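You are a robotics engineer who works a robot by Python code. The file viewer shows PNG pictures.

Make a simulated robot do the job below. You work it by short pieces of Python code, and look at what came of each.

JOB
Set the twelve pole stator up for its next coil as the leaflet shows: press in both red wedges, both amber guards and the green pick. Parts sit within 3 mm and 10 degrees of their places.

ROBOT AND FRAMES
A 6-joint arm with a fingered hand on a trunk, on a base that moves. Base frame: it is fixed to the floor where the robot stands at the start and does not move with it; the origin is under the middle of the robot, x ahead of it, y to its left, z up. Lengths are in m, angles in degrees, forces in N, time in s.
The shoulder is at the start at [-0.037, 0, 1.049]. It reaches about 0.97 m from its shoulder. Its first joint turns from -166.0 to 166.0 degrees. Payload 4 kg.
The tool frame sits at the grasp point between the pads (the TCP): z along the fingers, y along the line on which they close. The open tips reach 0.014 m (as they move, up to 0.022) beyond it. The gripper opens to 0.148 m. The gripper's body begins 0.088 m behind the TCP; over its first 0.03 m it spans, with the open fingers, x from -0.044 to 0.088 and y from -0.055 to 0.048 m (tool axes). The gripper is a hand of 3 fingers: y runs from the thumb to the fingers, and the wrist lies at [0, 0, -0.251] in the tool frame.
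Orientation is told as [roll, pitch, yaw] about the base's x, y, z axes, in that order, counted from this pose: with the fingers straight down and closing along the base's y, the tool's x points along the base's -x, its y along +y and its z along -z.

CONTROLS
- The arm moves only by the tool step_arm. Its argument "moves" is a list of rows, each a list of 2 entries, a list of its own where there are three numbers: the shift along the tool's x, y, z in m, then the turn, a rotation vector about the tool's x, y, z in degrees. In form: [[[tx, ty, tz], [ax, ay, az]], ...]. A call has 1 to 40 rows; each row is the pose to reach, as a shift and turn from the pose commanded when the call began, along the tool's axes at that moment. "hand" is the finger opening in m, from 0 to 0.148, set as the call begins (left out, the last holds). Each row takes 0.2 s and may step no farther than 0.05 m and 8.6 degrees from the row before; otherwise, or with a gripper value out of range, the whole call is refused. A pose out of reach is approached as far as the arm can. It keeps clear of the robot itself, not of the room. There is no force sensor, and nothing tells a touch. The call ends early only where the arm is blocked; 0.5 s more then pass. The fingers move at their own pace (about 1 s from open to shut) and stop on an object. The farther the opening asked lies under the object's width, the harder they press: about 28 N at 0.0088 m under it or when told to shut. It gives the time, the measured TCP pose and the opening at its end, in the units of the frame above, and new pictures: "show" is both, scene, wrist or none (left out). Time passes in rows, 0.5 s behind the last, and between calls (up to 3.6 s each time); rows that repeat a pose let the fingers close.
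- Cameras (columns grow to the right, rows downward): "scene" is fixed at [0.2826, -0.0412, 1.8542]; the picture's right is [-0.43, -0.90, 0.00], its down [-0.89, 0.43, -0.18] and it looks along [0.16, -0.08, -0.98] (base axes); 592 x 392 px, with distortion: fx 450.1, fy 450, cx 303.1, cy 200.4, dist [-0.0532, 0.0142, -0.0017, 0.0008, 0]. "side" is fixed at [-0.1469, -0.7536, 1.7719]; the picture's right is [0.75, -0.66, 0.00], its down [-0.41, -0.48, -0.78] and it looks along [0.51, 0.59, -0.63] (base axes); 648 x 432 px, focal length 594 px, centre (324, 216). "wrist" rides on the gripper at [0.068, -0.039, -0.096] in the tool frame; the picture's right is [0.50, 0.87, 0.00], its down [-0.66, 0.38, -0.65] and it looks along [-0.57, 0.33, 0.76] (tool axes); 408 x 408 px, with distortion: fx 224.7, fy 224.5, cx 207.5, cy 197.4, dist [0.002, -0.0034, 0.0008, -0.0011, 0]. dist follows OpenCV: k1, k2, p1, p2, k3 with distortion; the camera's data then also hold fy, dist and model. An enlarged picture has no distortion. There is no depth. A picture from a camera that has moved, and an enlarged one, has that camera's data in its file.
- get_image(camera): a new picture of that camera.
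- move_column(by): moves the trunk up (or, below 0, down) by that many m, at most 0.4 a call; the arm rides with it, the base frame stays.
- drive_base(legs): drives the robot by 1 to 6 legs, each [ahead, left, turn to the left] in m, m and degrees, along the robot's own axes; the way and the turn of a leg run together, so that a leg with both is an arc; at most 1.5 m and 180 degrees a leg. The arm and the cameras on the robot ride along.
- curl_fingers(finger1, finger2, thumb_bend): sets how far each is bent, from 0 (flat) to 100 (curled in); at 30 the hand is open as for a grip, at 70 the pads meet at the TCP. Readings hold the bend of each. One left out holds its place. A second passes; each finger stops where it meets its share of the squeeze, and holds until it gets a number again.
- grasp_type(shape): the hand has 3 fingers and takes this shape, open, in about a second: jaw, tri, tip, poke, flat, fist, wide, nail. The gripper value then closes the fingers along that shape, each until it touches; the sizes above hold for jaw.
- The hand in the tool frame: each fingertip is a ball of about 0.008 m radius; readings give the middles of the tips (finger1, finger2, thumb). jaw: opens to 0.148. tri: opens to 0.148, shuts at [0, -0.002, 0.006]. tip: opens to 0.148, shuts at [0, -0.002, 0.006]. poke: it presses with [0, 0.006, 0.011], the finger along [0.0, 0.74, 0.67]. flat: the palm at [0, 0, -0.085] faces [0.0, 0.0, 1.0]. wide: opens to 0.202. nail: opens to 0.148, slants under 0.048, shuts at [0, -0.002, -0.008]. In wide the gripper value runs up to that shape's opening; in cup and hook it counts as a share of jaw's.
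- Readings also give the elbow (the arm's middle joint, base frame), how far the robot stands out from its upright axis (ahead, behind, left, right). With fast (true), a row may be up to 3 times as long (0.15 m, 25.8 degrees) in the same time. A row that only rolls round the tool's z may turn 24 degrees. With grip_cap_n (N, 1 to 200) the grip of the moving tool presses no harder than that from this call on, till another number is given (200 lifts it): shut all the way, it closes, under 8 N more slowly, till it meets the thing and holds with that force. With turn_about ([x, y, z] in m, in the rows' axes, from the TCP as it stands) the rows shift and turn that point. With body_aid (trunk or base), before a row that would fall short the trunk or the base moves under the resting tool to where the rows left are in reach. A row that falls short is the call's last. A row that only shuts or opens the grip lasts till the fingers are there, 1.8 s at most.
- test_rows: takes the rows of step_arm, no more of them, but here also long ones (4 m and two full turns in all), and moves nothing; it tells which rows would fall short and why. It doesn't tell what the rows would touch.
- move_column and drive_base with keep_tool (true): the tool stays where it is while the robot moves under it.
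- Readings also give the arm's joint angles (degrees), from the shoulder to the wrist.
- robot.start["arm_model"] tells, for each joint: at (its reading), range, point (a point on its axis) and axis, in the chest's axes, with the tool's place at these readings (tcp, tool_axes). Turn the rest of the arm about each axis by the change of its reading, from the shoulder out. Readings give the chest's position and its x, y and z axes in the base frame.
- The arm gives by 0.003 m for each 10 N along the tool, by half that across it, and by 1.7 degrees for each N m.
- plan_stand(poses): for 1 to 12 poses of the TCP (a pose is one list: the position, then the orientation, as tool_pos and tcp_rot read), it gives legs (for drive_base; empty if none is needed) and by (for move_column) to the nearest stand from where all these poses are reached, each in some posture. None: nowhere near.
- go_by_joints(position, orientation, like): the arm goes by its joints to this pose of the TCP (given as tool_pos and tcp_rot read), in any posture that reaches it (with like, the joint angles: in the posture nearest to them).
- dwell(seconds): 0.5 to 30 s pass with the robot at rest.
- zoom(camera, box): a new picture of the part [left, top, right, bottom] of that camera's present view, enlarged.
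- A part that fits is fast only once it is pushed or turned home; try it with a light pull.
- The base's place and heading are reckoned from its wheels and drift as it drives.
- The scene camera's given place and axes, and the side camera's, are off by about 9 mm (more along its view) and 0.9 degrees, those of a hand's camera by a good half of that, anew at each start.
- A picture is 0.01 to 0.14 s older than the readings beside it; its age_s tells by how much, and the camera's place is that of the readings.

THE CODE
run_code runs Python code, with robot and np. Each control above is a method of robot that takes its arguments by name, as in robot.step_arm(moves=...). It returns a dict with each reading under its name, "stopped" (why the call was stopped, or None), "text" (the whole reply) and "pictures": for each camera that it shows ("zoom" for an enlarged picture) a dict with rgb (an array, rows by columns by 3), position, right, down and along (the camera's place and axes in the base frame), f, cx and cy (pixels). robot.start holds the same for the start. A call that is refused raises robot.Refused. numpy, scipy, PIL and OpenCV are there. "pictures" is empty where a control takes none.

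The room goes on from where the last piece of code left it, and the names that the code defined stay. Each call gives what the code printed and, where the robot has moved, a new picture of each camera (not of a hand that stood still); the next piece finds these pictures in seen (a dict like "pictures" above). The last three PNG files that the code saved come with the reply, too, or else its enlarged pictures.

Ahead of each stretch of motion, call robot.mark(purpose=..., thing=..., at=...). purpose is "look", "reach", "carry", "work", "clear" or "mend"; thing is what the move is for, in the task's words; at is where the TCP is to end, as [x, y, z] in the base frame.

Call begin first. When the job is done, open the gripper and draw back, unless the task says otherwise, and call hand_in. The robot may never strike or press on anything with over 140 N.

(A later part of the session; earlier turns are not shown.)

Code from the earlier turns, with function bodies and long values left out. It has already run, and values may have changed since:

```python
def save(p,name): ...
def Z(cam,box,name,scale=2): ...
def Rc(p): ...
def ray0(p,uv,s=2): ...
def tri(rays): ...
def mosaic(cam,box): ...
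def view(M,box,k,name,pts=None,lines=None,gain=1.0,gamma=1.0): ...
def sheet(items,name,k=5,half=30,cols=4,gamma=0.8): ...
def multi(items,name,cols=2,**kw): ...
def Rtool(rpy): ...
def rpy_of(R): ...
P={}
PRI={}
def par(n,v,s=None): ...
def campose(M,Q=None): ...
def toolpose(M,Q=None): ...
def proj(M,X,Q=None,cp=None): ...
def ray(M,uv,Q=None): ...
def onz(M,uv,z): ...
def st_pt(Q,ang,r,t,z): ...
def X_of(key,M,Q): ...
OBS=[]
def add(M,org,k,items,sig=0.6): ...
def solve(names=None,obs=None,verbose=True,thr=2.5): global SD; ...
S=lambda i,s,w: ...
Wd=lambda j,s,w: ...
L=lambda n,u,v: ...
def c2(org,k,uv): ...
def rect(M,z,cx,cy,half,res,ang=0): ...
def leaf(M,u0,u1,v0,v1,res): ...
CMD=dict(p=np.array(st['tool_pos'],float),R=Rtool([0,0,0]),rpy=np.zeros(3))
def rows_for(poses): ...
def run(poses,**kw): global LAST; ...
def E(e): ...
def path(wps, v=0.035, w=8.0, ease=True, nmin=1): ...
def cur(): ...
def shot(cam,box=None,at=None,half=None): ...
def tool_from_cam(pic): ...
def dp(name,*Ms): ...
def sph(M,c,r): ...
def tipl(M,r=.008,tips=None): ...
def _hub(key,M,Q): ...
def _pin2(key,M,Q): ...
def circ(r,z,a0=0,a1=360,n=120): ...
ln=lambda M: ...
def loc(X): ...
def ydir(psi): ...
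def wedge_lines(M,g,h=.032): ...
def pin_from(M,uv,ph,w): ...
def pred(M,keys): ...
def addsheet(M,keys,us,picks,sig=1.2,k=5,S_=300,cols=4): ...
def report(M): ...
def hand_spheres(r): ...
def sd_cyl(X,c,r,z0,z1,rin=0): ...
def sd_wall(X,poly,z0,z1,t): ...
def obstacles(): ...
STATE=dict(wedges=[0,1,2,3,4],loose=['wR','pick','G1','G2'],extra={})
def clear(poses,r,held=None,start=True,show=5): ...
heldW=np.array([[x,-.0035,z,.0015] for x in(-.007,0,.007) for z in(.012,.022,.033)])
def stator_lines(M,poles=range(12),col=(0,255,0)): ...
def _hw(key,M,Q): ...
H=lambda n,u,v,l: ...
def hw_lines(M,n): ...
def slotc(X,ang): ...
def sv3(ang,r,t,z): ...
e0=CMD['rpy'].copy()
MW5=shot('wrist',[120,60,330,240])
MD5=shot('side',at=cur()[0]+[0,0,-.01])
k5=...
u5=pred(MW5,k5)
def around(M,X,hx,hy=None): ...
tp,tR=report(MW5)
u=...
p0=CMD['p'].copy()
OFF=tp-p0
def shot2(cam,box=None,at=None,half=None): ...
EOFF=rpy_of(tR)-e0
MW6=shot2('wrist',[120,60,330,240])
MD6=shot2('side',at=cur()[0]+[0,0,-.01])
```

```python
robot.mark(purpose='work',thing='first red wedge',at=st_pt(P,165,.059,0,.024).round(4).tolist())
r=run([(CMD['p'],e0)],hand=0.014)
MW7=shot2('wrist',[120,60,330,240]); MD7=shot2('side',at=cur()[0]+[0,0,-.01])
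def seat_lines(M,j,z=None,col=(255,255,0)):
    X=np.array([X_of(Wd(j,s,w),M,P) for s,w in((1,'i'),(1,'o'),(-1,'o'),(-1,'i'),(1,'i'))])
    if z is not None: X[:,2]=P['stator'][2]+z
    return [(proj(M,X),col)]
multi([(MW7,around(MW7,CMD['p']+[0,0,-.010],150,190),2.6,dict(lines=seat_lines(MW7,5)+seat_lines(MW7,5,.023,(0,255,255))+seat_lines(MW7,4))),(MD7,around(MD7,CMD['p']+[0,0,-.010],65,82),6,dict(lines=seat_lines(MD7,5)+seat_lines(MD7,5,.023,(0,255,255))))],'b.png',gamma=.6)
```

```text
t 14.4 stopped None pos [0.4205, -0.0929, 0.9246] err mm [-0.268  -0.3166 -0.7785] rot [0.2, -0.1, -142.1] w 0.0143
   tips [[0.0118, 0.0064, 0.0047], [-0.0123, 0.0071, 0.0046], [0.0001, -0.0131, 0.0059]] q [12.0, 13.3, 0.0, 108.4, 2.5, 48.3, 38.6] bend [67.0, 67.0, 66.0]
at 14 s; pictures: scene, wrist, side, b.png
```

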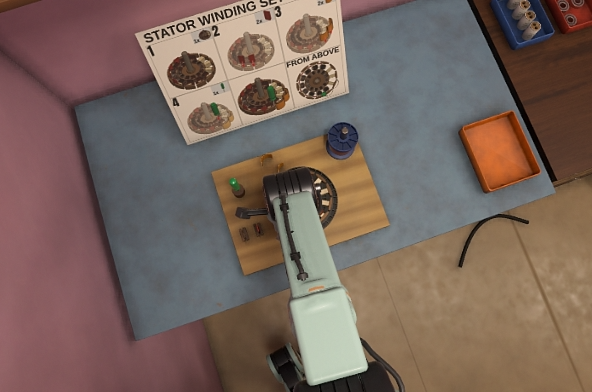

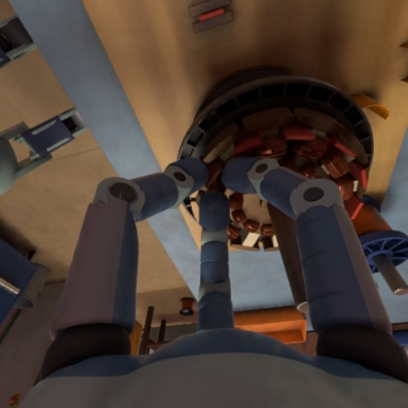

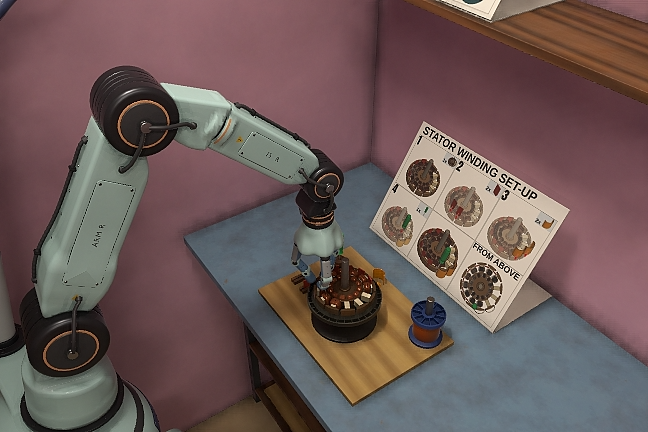

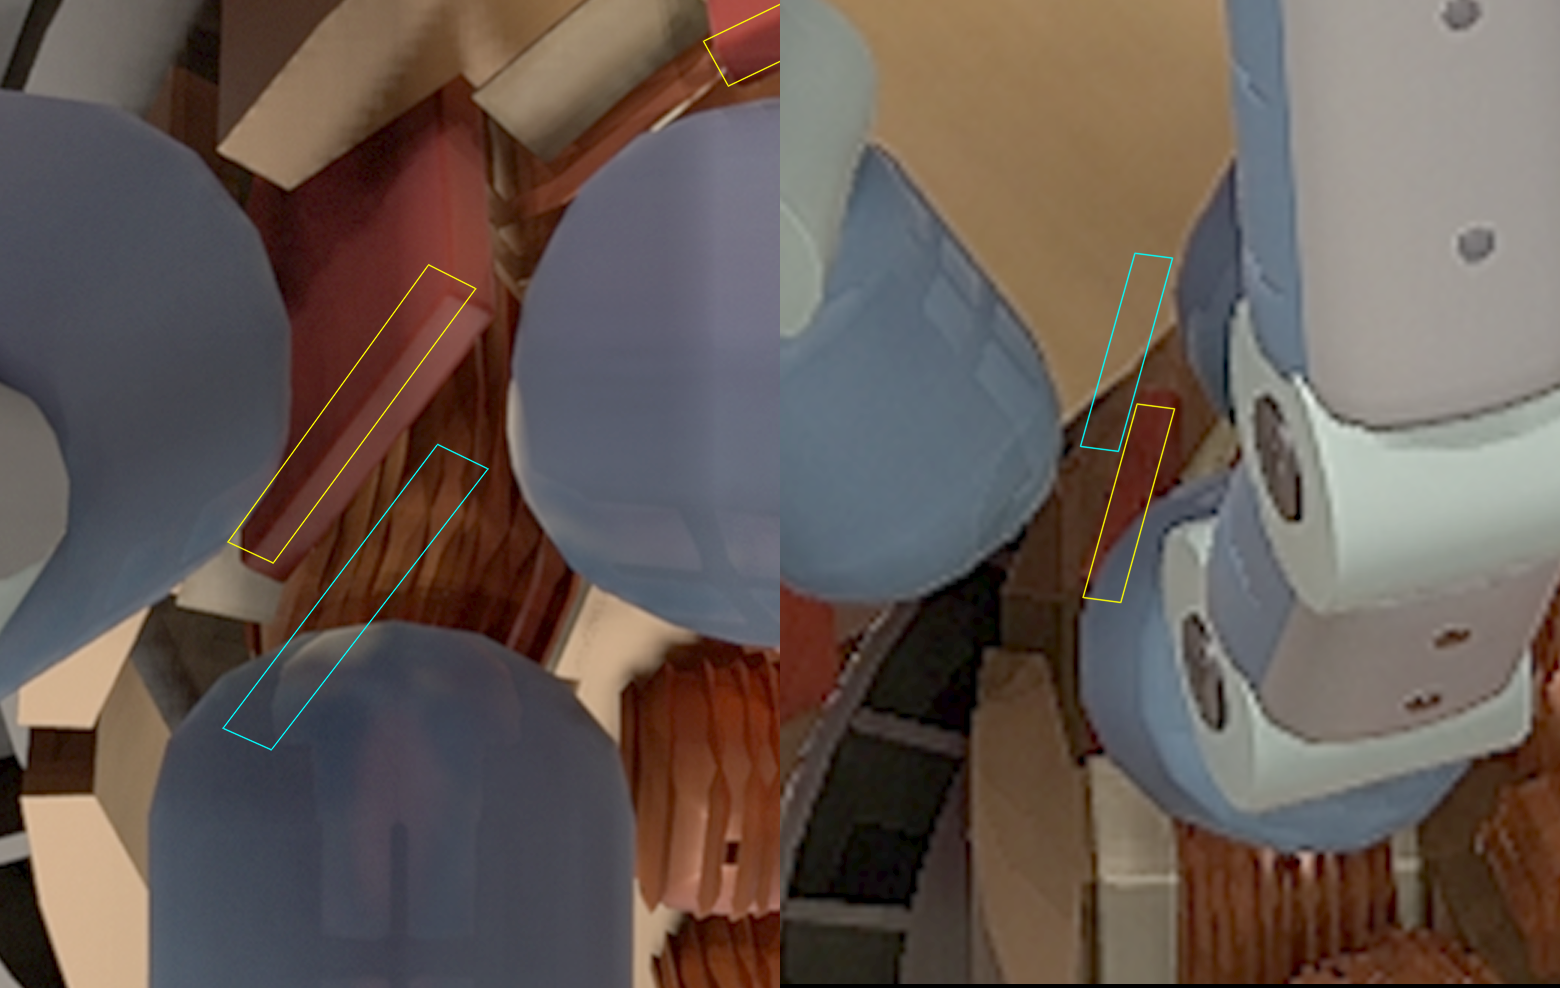

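```python
bw=around(MW7,CMD['p']+[0,0,-.010],150,190); bd=around(MD7,CMD['p']+[0,0,-.010],65,82)
dp('dp7',MW7,MD7); PRI['dp7']=(np.zeros(6),np.array([.0004]*3+[.001]*3))
add(MW7,bw[:2],2.6,[(S(5,1,'o'),(217,151)),(S(5,1,'i'),(290,191)),(S(6,1,'o'),(17,724)),(S(6,1,'i'),(92,730)),(S(7,-1,'o'),(20,797)),(S(7,-1,'i'),(93,795))],1.2)
solve(['dp7'],[o_ for o_ in OBS if o_[0].get('dp')=='dp7']); report(MW7)
for a,b in(((447,293),(1143-780,391)),((493,317),(1180-780,396))):
    x,e=tri([ray(MW7,c2(bw[:2],2.6,a)),ray(MD7,c2(bd[:2],6,b))]); print(slotc(x,165),e)
for a in((447,293),(493,317),(238,561),(283,583)): print([slotc(onz(MW7,c2(bw[:2],2.6,a),P['stator'][2]+z),165) for z in(.011,.0125)])
```

```text
rms(sig) 0.4907884449361728
true [ 0.421  -0.0927  0.9252] [   0.1236   -0.1001 -142.0815]  true-cmd mm [ 0.2201 -0.1293 -0.133 ] true-read [-0.2297  0.2324 -0.2338] true-cam [ 0.52   -0.4914  0.4501] [   0.139    -0.2515 -142.0549]
[56.1667 -7.861  12.2146] [5.061014854965898e-05, 5.0610148549666056e-05]
[54.0194 -7.8349 12.2222] [3.8834013673508257e-05, 3.8834013673473176e-05]
[array([55.6591, -7.2154, 11.    ]), array([56.2245, -8.0293, 12.5   ])]
[array([53.4976, -7.1818, 11.    ]), array([54.091 , -7.9961, 12.5   ])]
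[array([56.115 ,  8.4718, 11.    ]), array([56.6745,  7.4551, 12.5   ])]
[array([53.9095,  8.5242, 11.    ]), array([54.4975,  7.5067, 12.5   ])]
at 14 s; pictures: none, as the robot has not moved
```

```python
OFF=toolpose(MW7)[0]-CMD['p']
def at(ang,r,t,z): return st_pt(P,ang,r/1e3,t/1e3,z/1e3)-OFF
print(slotc(CMD['p']+OFF,165))
r=run([(at(165,52.5,0,28),e0),(at(165,55,0,32),e0)])
r=run([(at(165,59,0,32),e0),(at(165,59.8,0,31),e0),(at(165,59.8,0,28),e0),(at(165,59.8,0,25),e0),(at(165,59.8,0,22),e0),(at(165,59.8,0,20),e0)],hand=0.0)
MW8=shot2('wrist',[120,60,330,240]); MD8=shot2('side',at=cur()[0]+[0,0,-.01])
cc=st_pt(P,165,.0555,0,.011)
multi([(MW8,around(MW8,cc,190,220),2.2,dict(lines=seat_lines(MW8,5)+seat_lines(MW8,4)+stator_lines(MW8,[4,5,6]))),(MD8,around(MD8,cc,65,82),6,dict(lines=seat_lines(MD8,5)+tipl(MD8)))],'b.png',gamma=.6)
```

```text
[52.5673  0.9484 23.0661]
t 15.2 stopped None pos [0.4198, -0.09, 0.9339] err mm [-0.2288  0.0791 -0.4125] rot [0.2, -0.2, -142.0] w 0.0136
   tips [[0.0133, 0.0066, 0.0057], [-0.0133, 0.0071, 0.0058], [0.0001, -0.0131, 0.0059]] q [11.8, 12.4, 0.0, 108.1, 2.4, 49.4, 38.9] bend [66.0, 66.0, 66.0]
t 16.5 stopped None pos [0.4159, -0.0873, 0.9286] err mm [-1.1905 -1.0164  6.2875] rot [0.5, -0.2, -142.1] w 0.0
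   tips [[0.0064, 0.003, 0.0062], [-0.0055, 0.0028, 0.0057], [-0.0001, -0.0057, 0.006]] q [11.3, 12.4, 0.0, 109.1, 2.1, 48.3, 39.5] bend [70.0, 71.0, 70.0]
at 17 s; pictures: scene, wrist, side, b.png
```

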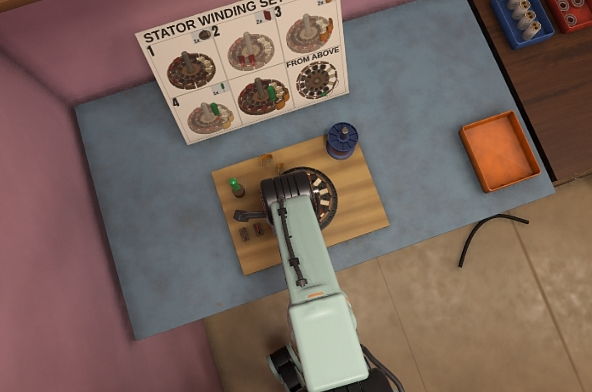

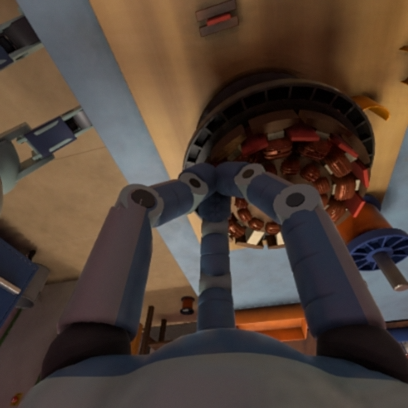

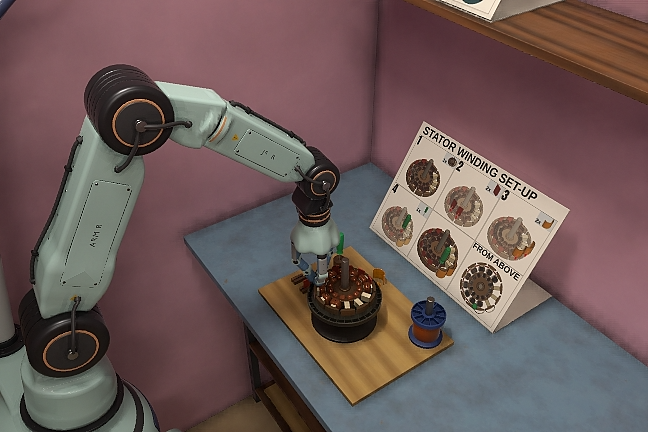

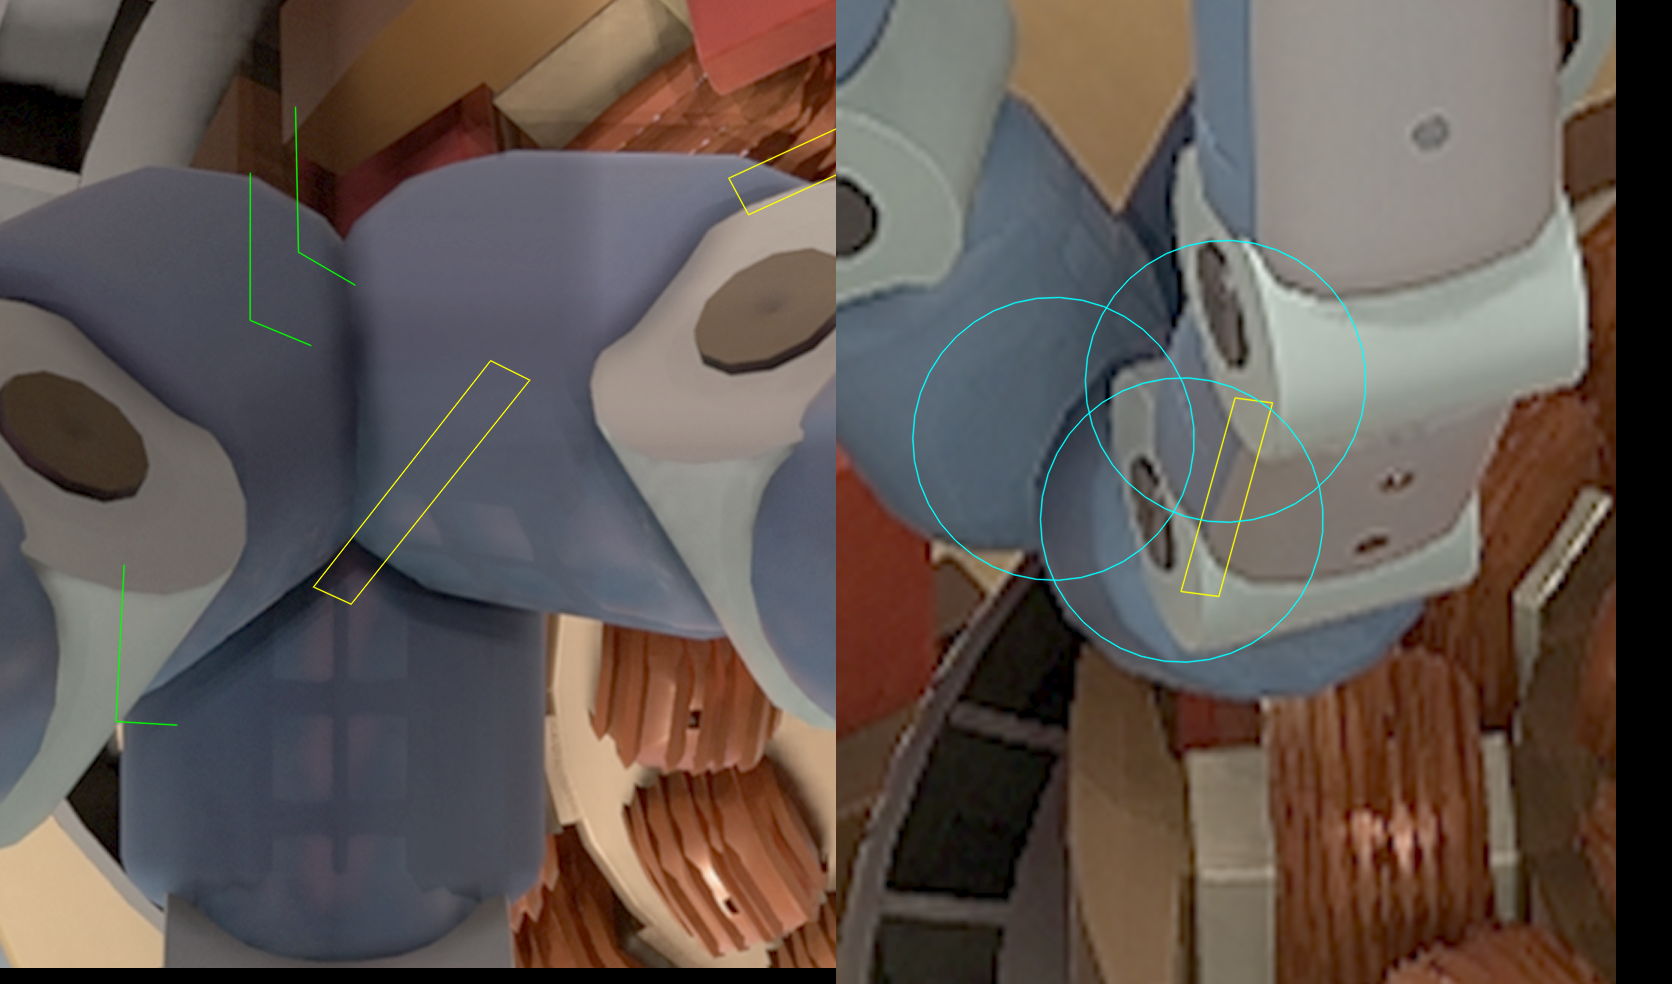

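```python
robot.mark(purpose='clear',thing='first red wedge',at=st_pt(P,165,.061,0,.05).round(4).tolist())
r=run([(at(165,59.8,0,30),e0),(at(165,60,0,42),e0),(at(165,61,0,50),e0)],hand=0.014)
MW9=shot2('wrist',[120,60,330,240]); MD9=shot2('side',at=cc)
b9w=around(MW9,cc,190,220);b9d=around(MD9,cc,65,82)
multi([(MW9,b9w,2.2,dict(lines=seat_lines(MW9,5)+seat_lines(MW9,4)+stator_lines(MW9,[4,5,6]))),(MD9,b9d,6,dict(lines=seat_lines(MD9,5)+seat_lines(MD9,4)))],'b.png',gamma=.6)
```

```text
t 17.5 stopped None pos [0.4158, -0.0858, 0.9515] err mm [-0.5559 -0.4653 -0.8125] rot [0.2, -0.1, -142.2] w 0.0133
   tips [[0.0132, 0.0082, 0.0058], [-0.0131, 0.009, 0.0062], [-0.0005, -0.0152, 0.0063]] q [11.4, 10.2, 0.0, 107.9, 2.3, 51.8, 39.5] bend [66.0, 66.0, 66.0]
at 18 s; pictures: scene, wrist, side, b.png
```

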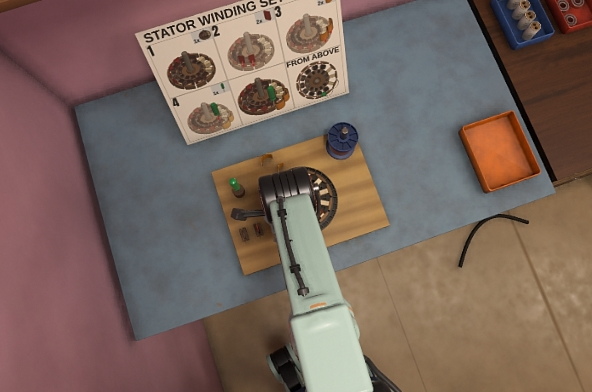

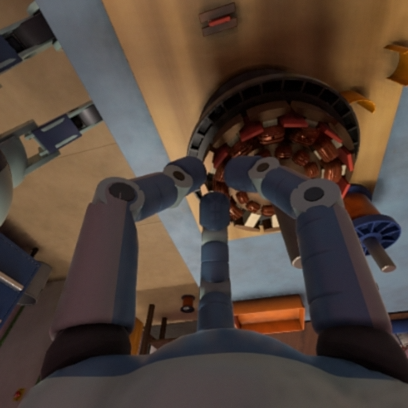

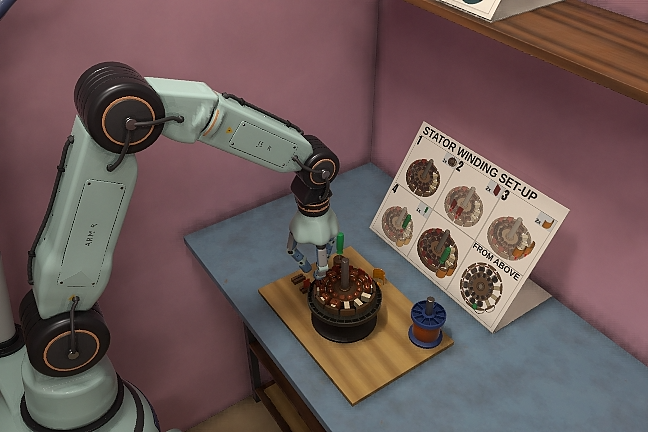

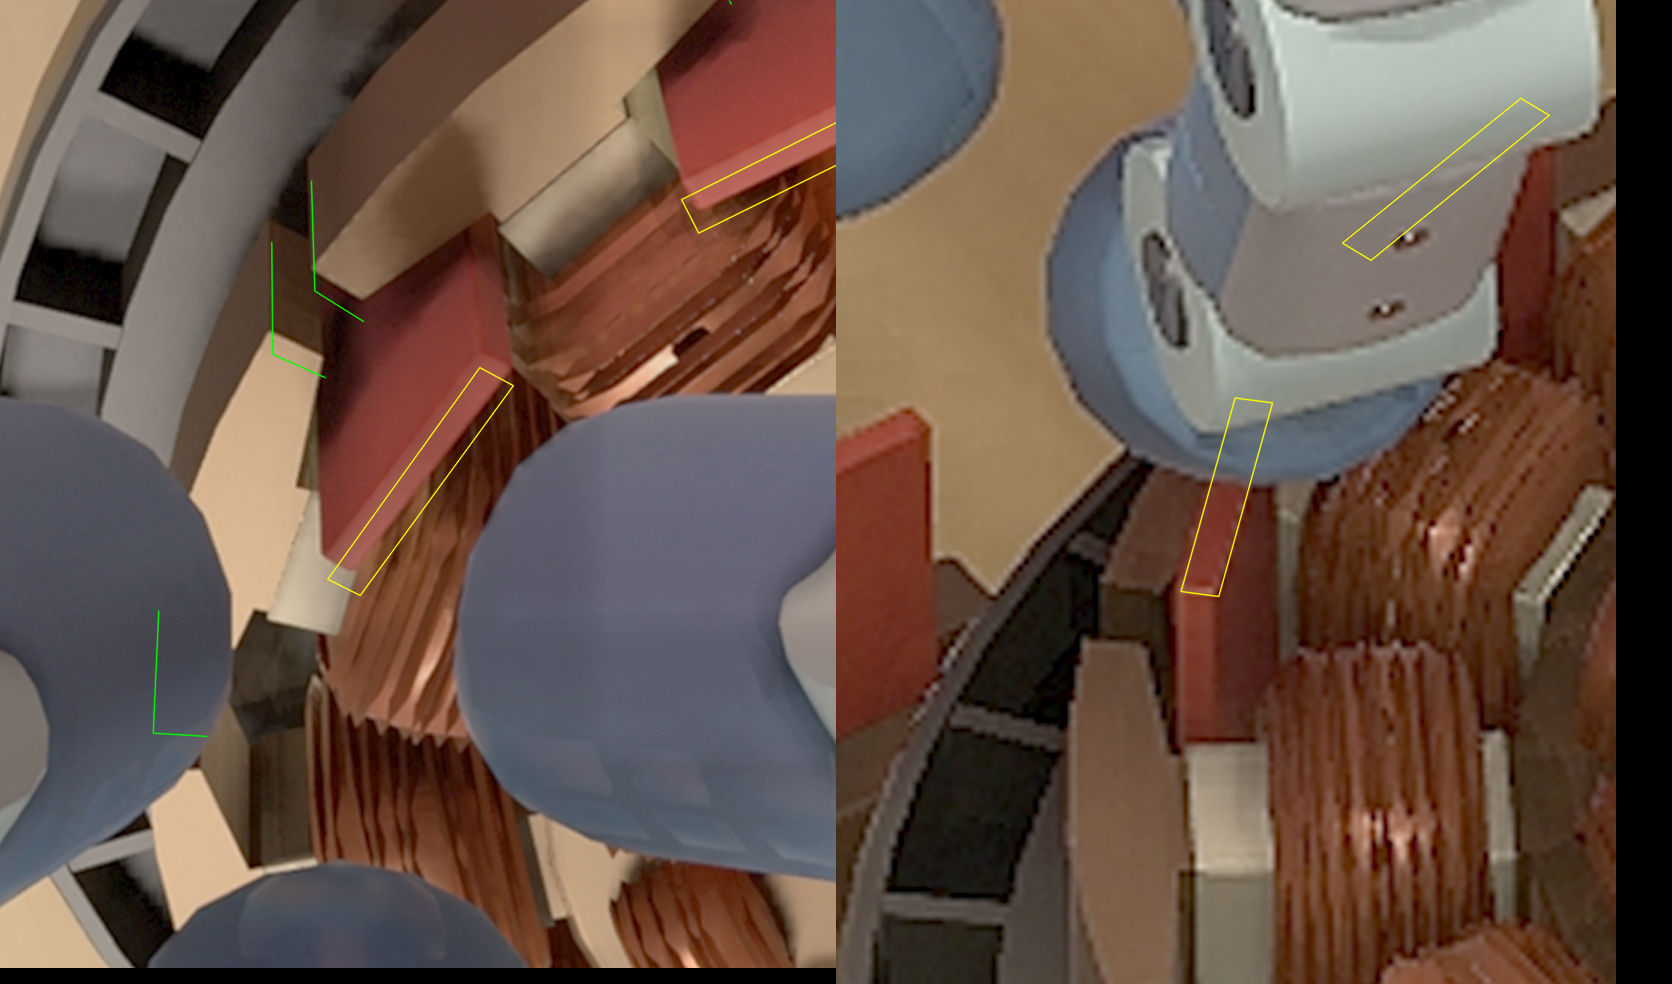

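```python
dp('dp9',MW9,MD9)
add(MW9,b9w[:2],2.2,[(S(5,1,'o'),(312,268)),(S(5,1,'i'),(361,300)),(S(6,-1,'o'),(269,331)),(S(6,-1,'i'),(323,356)),(S(5,1,'b'),(308,160)),(S(7,-1,'i'),(201,770)),(Wd(4,1,'i'),(696,211))],1.2)
solve(['dp9'],[o_ for o_ in OBS if o_[0].get('dp')=='dp9']); report(MW9)
for a,b in(((322,554),(1179-836,591)),((355,572),(1216-836,595))):
    x,e=tri([ray(MW9,c2(b9w[:2],2.2,a)),ray(MD9,c2(b9d[:2],6,b))]); print(slotc(x,165),e)
STATE['wedges'].append(5); STATE['loose']=['pick','G1','G2']
for dpsi in(0,3,6):
  for dz in (.002,.003):
    psi=-187.2+dpsi; g=np.r_[P['wR'][:2],P['wR'][2]+dz]+.0032*ydir(psi); print(dpsi,dz,end=' '); clear([(g,psi)],15,start=False,show=3)
```

```text
rms(sig) 0.37022418293578346
true [ 0.4164 -0.0865  0.9527] [   0.1395   -0.1362 -142.0258]  true-cmd mm [ 0.0149 -1.2113  0.403 ] true-read [-0.2052 -1.082   0.536 ] true-cam [ 1.1164 -0.045   0.6486] [   0.2551   -0.1614 -142.0193]
[56.7492  7.7974 10.9488] [3.0350809386744868e-05, 3.0350809386704163e-05]
[54.5684  7.8233 11.0656] [8.995233354591221e-06, 8.995233354773941e-06]
0 0.002 clearance: [('plate', 2.4, 'row0', 'sph6'), ('stator', 16.2, 'row0', 'sph6'), ('board', 18.0, 'row0', 'sph20')]
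0 0.003 clearance: [('plate', 2.6, 'row0', 'sph6'), ('stator', 16.2, 'row0', 'sph6'), ('board', 19.0, 'row0', 'sph20')]
3 0.002 clearance: [('plate', 4.7, 'row0', 'sph6'), ('board', 18.0, 'row0', 'sph20'), ('stator', 18.5, 'row0', 'sph6')]
3 0.003 clearance: [('plate', 4.9, 'row0', 'sph6'), ('stator', 18.5, 'row0', 'sph6'), ('board', 19.0, 'row0', 'sph20')]
6 0.002 clearance: [('plate', 7.1, 'row0', 'sph6'), ('board', 18.0, 'row0', 'sph20'), ('stator', 21.0, 'row0', 'sph6')]
6 0.003 clearance: [('plate', 7.3, 'row0', 'sph6'), ('board', 19.0, 'row0', 'sph20'), ('stator', 21.0, 'row0', 'sph6')]
at 18 s; pictures: none, as the robot has not moved
```

```python
STATE['loose']=['pick','G1','G2']
psi=-185.2; gW2=np.r_[P['wR'][:2],P['wR'][2]+.002]+.0032*ydir(psi); print(gW2)
OFF=np.array([-.0005,-.0005,.0002])
ps=path([((.436,-.040,.948),-168),(gW2+[0,0.001,.058]-OFF,psi),(gW2+[0,0,.015]-OFF,psi)],v=.025)
clear(ps,15); print(len(ps)); print(robot.test_rows(moves=rows_for(ps))['text'])
robot.mark(purpose='reach',thing='second red wedge',at=gW2.round(4).tolist())
r=run(ps)
EOFF=np.array([.12,-.1,.1])
MW10=shot2('wrist',[60,20,380,260]); MD10=shot2('side',at=gW2)
view(MW10,[0,0,1920,1440],.65,'a.png',lines=tipl(MW10)+wedge_lines(MW10,P['wR'])+stator_lines(MW10,[2,3,4]),gamma=.7)
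view(MD10,around(MD10,gW2+[0,0,.02],150,150),3.5,'b.png',lines=tipl(MD10)+wedge_lines(MD10,P['wR']),gamma=.7)
```

```text
[ 0.4483 -0.0203  0.8449]
clearance: [('plate', 7.2, 'row8', 'sph10'), ('stator', 18.4, 'row8', 'sph6'), ('W5', 22.5, 'row1', 'sph41'), ('W4', 22.7, 'row1', 'sph20'), ('W3', 25.5, 'row8', 'sph6')]
9
every row is in reach
fingertips at the last pose, as now bent (base frame): [[0.461, -0.028, 0.853], [0.435, -0.026, 0.853], [0.45, -0.004, 0.853]]
t 19.8 stopped None pos [0.4494, -0.0197, 0.8593] err mm [ 0.6207  0.0565 -0.4194] rot [-0.1, -0.2, 174.9] w 0.0133
   tips [[0.0132, 0.0082, 0.0058], [-0.0131, 0.009, 0.0062], [-0.0005, -0.0152, 0.0063]] q [2.4, 21.9, 0.0, 106.6, 0.7, 41.5, 92.3] bend [66.0, 66.0, 66.0]
at 20 s; pictures: scene, wrist, side, a.png, b.png
```

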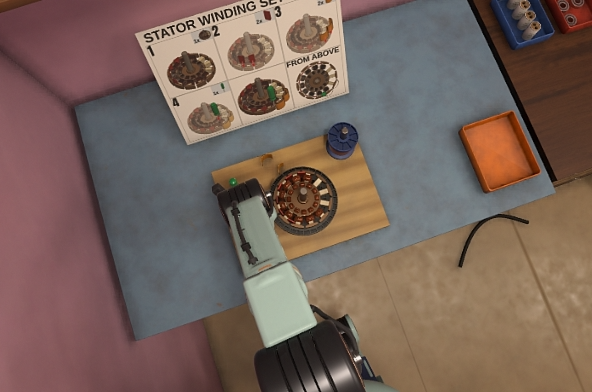

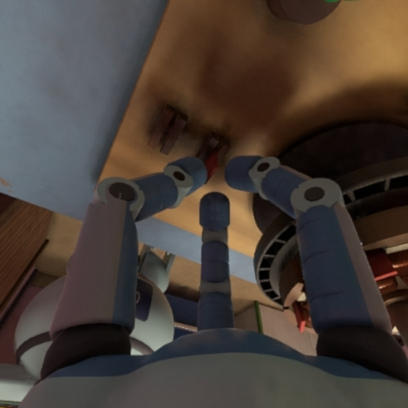

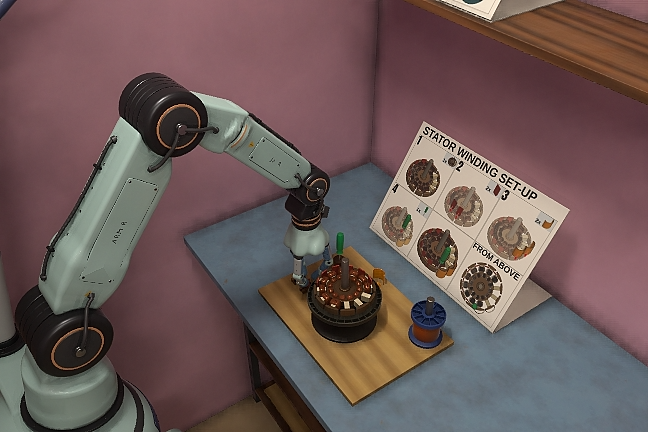

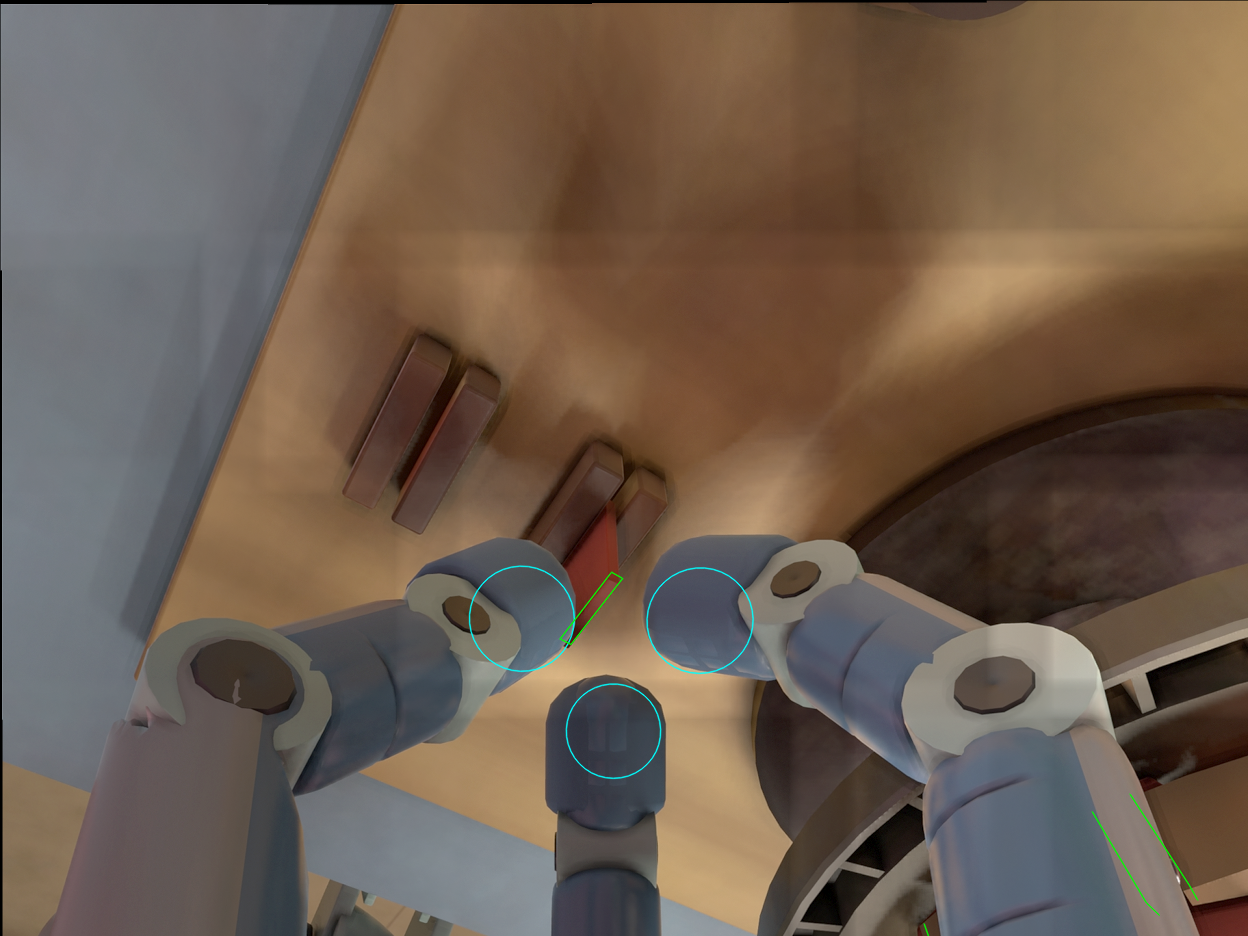

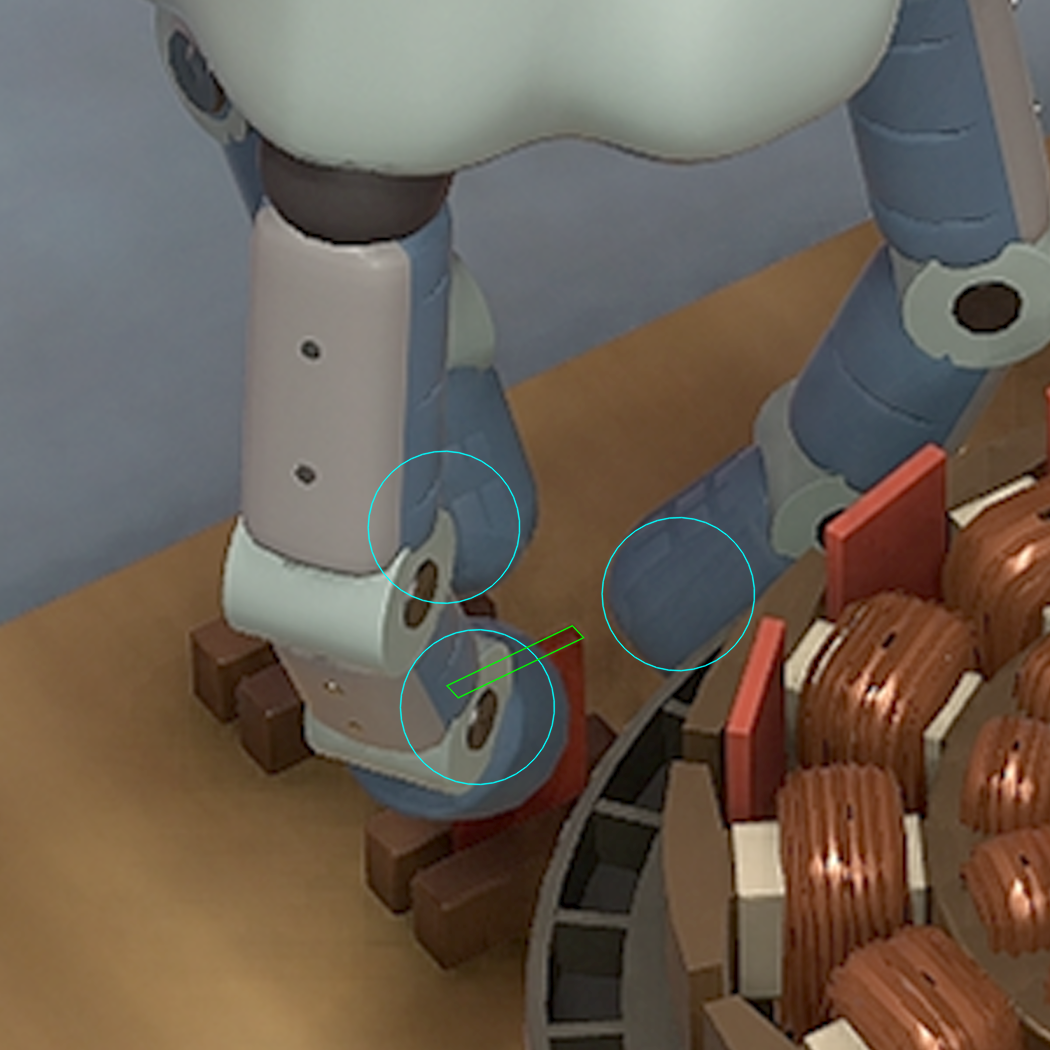

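```python
OFF=np.array([.0001,-.001,.0002])
ps=path([(gW2+[0,0,-.0005]-OFF,psi)],v=.008); clear(ps,15,show=2)
r=run(ps)
r=run([(CMD['p'],CMD['rpy'])],hand=0.0,grip_cap_n=10)
MW11=shot2('wrist',[150,110,290,230])
view(MW11,[100,100,750,680],1.6,'a.png',lines=wedge_lines(MW11,P['wR'])+hw_lines(MW11,'h1'),gamma=.7)
psi2=np.degrees(P['stator'][3])+195-270
hov=at(195,52,0,48); print(psi2,hov)
p0=CMD['p'].copy()
ps=path([(p0+[0,0,.012],psi)],v=.008,ease=False)
sv=dict(CMD); CMD.update(p=ps[-1][0],rpy=ps[-1][1])
ps+=path([(p0+[0,0.002,.06],psi+2),((.43,-.035,.953),-165),((.403,-.088,.964),-128),(hov,psi2)],v=.03,w=8.4)
CMD.update(sv)
print(len(ps)); clear(ps,11,heldW,show=7); print(robot.test_rows(moves=rows_for(ps))['text'])
```

```text
clearance: [('plate', 4.7, 'row2', 'sph6'), ('board', 17.3, 'row2', 'sph20')]
t 20.7 stopped None pos [0.4481, -0.0193, 0.8439] err mm [-0.0793 -0.0435 -0.3194] rot [-0.1, -0.2, 174.9] w 0.0133
   tips [[0.0132, 0.0082, 0.0058], [-0.0131, 0.009, 0.0062], [-0.0005, -0.0152, 0.0063]] q [2.3, 23.5, 0.0, 107.2, 0.7, 39.3, 92.3] bend [66.0, 66.0, 66.0]
t 22.0 stopped None pos [0.4481, -0.0191, 0.8442] err mm [-0.0793  0.1565 -0.0194] rot [-0.1, -0.1, 174.9] w 0.0047
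   tips [[0.0073, 0.005, 0.0039], [-0.0052, 0.0044, 0.005], [0.0, -0.01, 0.005]] q [2.3, 23.4, 0.0, 107.2, 0.7, 39.3, 92.3] bend [70.0, 71.0, 69.0]
-112.25512717721634 [ 0.4057 -0.113   0.95  ]
14
clearance: [('board', 0.8, 'row0', 'sph91'), ('plate', 5.5, 'row0', 'sph6'), ('coils', 7.0, 'row13', 'sph94'), ('W5', 11.7, 'row13', 'sph97'), ('stator', 13.3, 'row13', 'sph91'), ('W3', 26.2, 'row0', 'sph6'), ('shaft', 26.9, 'row13', 'sph33')]
every row is in reach
fingertips at the last pose, as now bent (base frame): [[0.413, -0.108, 0.946], [0.408, -0.119, 0.945], [0.397, -0.109, 0.945]]
at 22 s; pictures: scene, wrist, side, a.png
```

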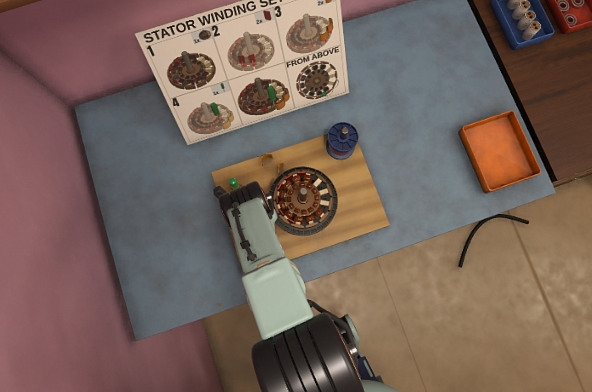

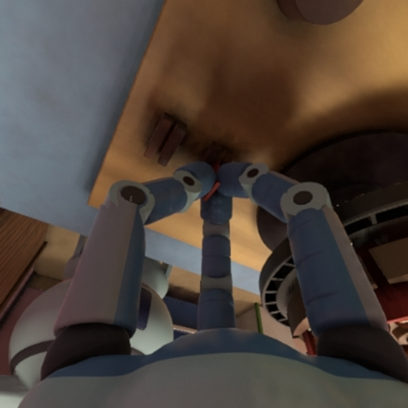

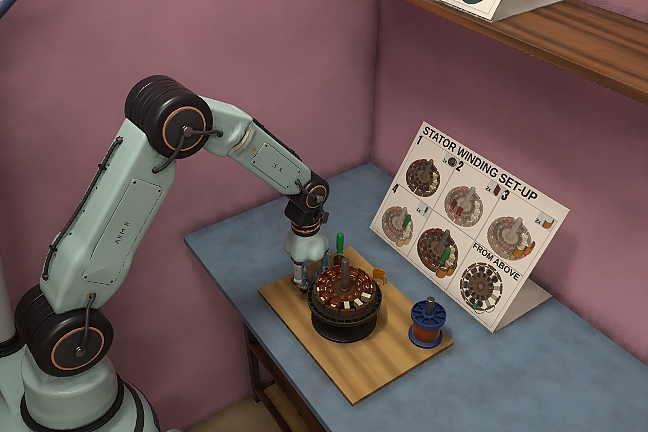

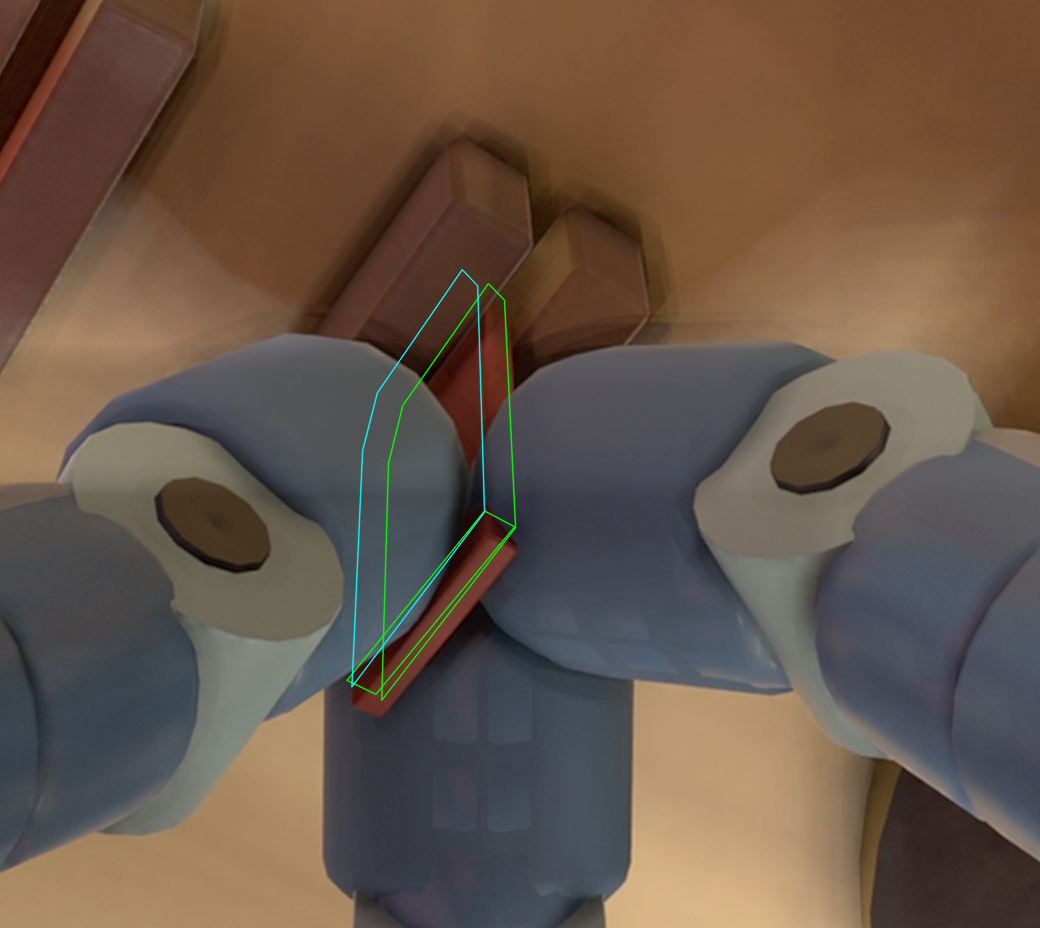

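```python
OFF=np.array([.0004,-.0002,0]); psi2+=1.5
hov=at(195,52.2,.8,44)
ps=path([(p0+[0,0,.012],psi)],v=.008,ease=False)
sv=dict(CMD); CMD.update(p=ps[-1][0],rpy=ps[-1][1])
ps+=path([(p0+[0,0.002,.06],psi+2),((.43,-.035,.953),-165),((.403,-.088,.962),-128),(hov+[0,0.001,.007],psi2-1),(hov,psi2)],v=.03,w=8.4)
CMD.update(sv); clear(ps,11,heldW,show=5)
robot.mark(purpose='carry',thing='second red wedge',at=st_pt(P,195,.052,0,.023).round(4).tolist())
r=run(ps)
MW12=shot2('wrist',[110,50,340,250]); MD12=shot2('side',at=CMD['p']+[0,0,-.02])
k12=[S(6,1,'o'),S(6,1,'i'),S(7,-1,'o'),S(7,-1,'i'),S(5,1,'b'),S(5,-1,'o'),S(5,-1,'b'),S(4,1,'b'),Wd(4,1,'i'),Wd(3,1,'i'),Wd(3,-1,'i'),Wd(2,-1,'i')]
u12=pred(MW12,k12); sheet([(MW12,u) for u in u12],'a.png',k=5,half=30,gamma=.7)
b12w=around(MW12,CMD['p']+[0,0,-.018],130,190);b12d=around(MD12,CMD['p']+[0,0,-.022],50,71)
multi([(MW12,b12w,3),(MD12,b12d,8)],'b.png',gamma=.6)
```

```text
clearance: [('board', 0.8, 'row0', 'sph91'), ('coils', 4.1, 'row14', 'sph94'), ('plate', 5.5, 'row0', 'sph6'), ('stator', 9.5, 'row14', 'sph91'), ('W5', 13.3, 'row14', 'sph97')]
t 25.5 stopped None pos [0.4045, -0.114, 0.9457] err mm [-0.4025  0.47   -0.4795] rot [0.0, -0.1, -110.6] w 0.0038
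   tips [[0.0077, 0.0037, 0.0049], [-0.0067, 0.004, 0.005], [-0.0005, -0.0098, 0.0058]] q [15.5, 10.4, 0.0, 109.1, 3.3, 50.6, 3.2] bend [70.0, 71.0, 69.0]
at 26 s; pictures: scene, wrist, side, a.png, b.png
```

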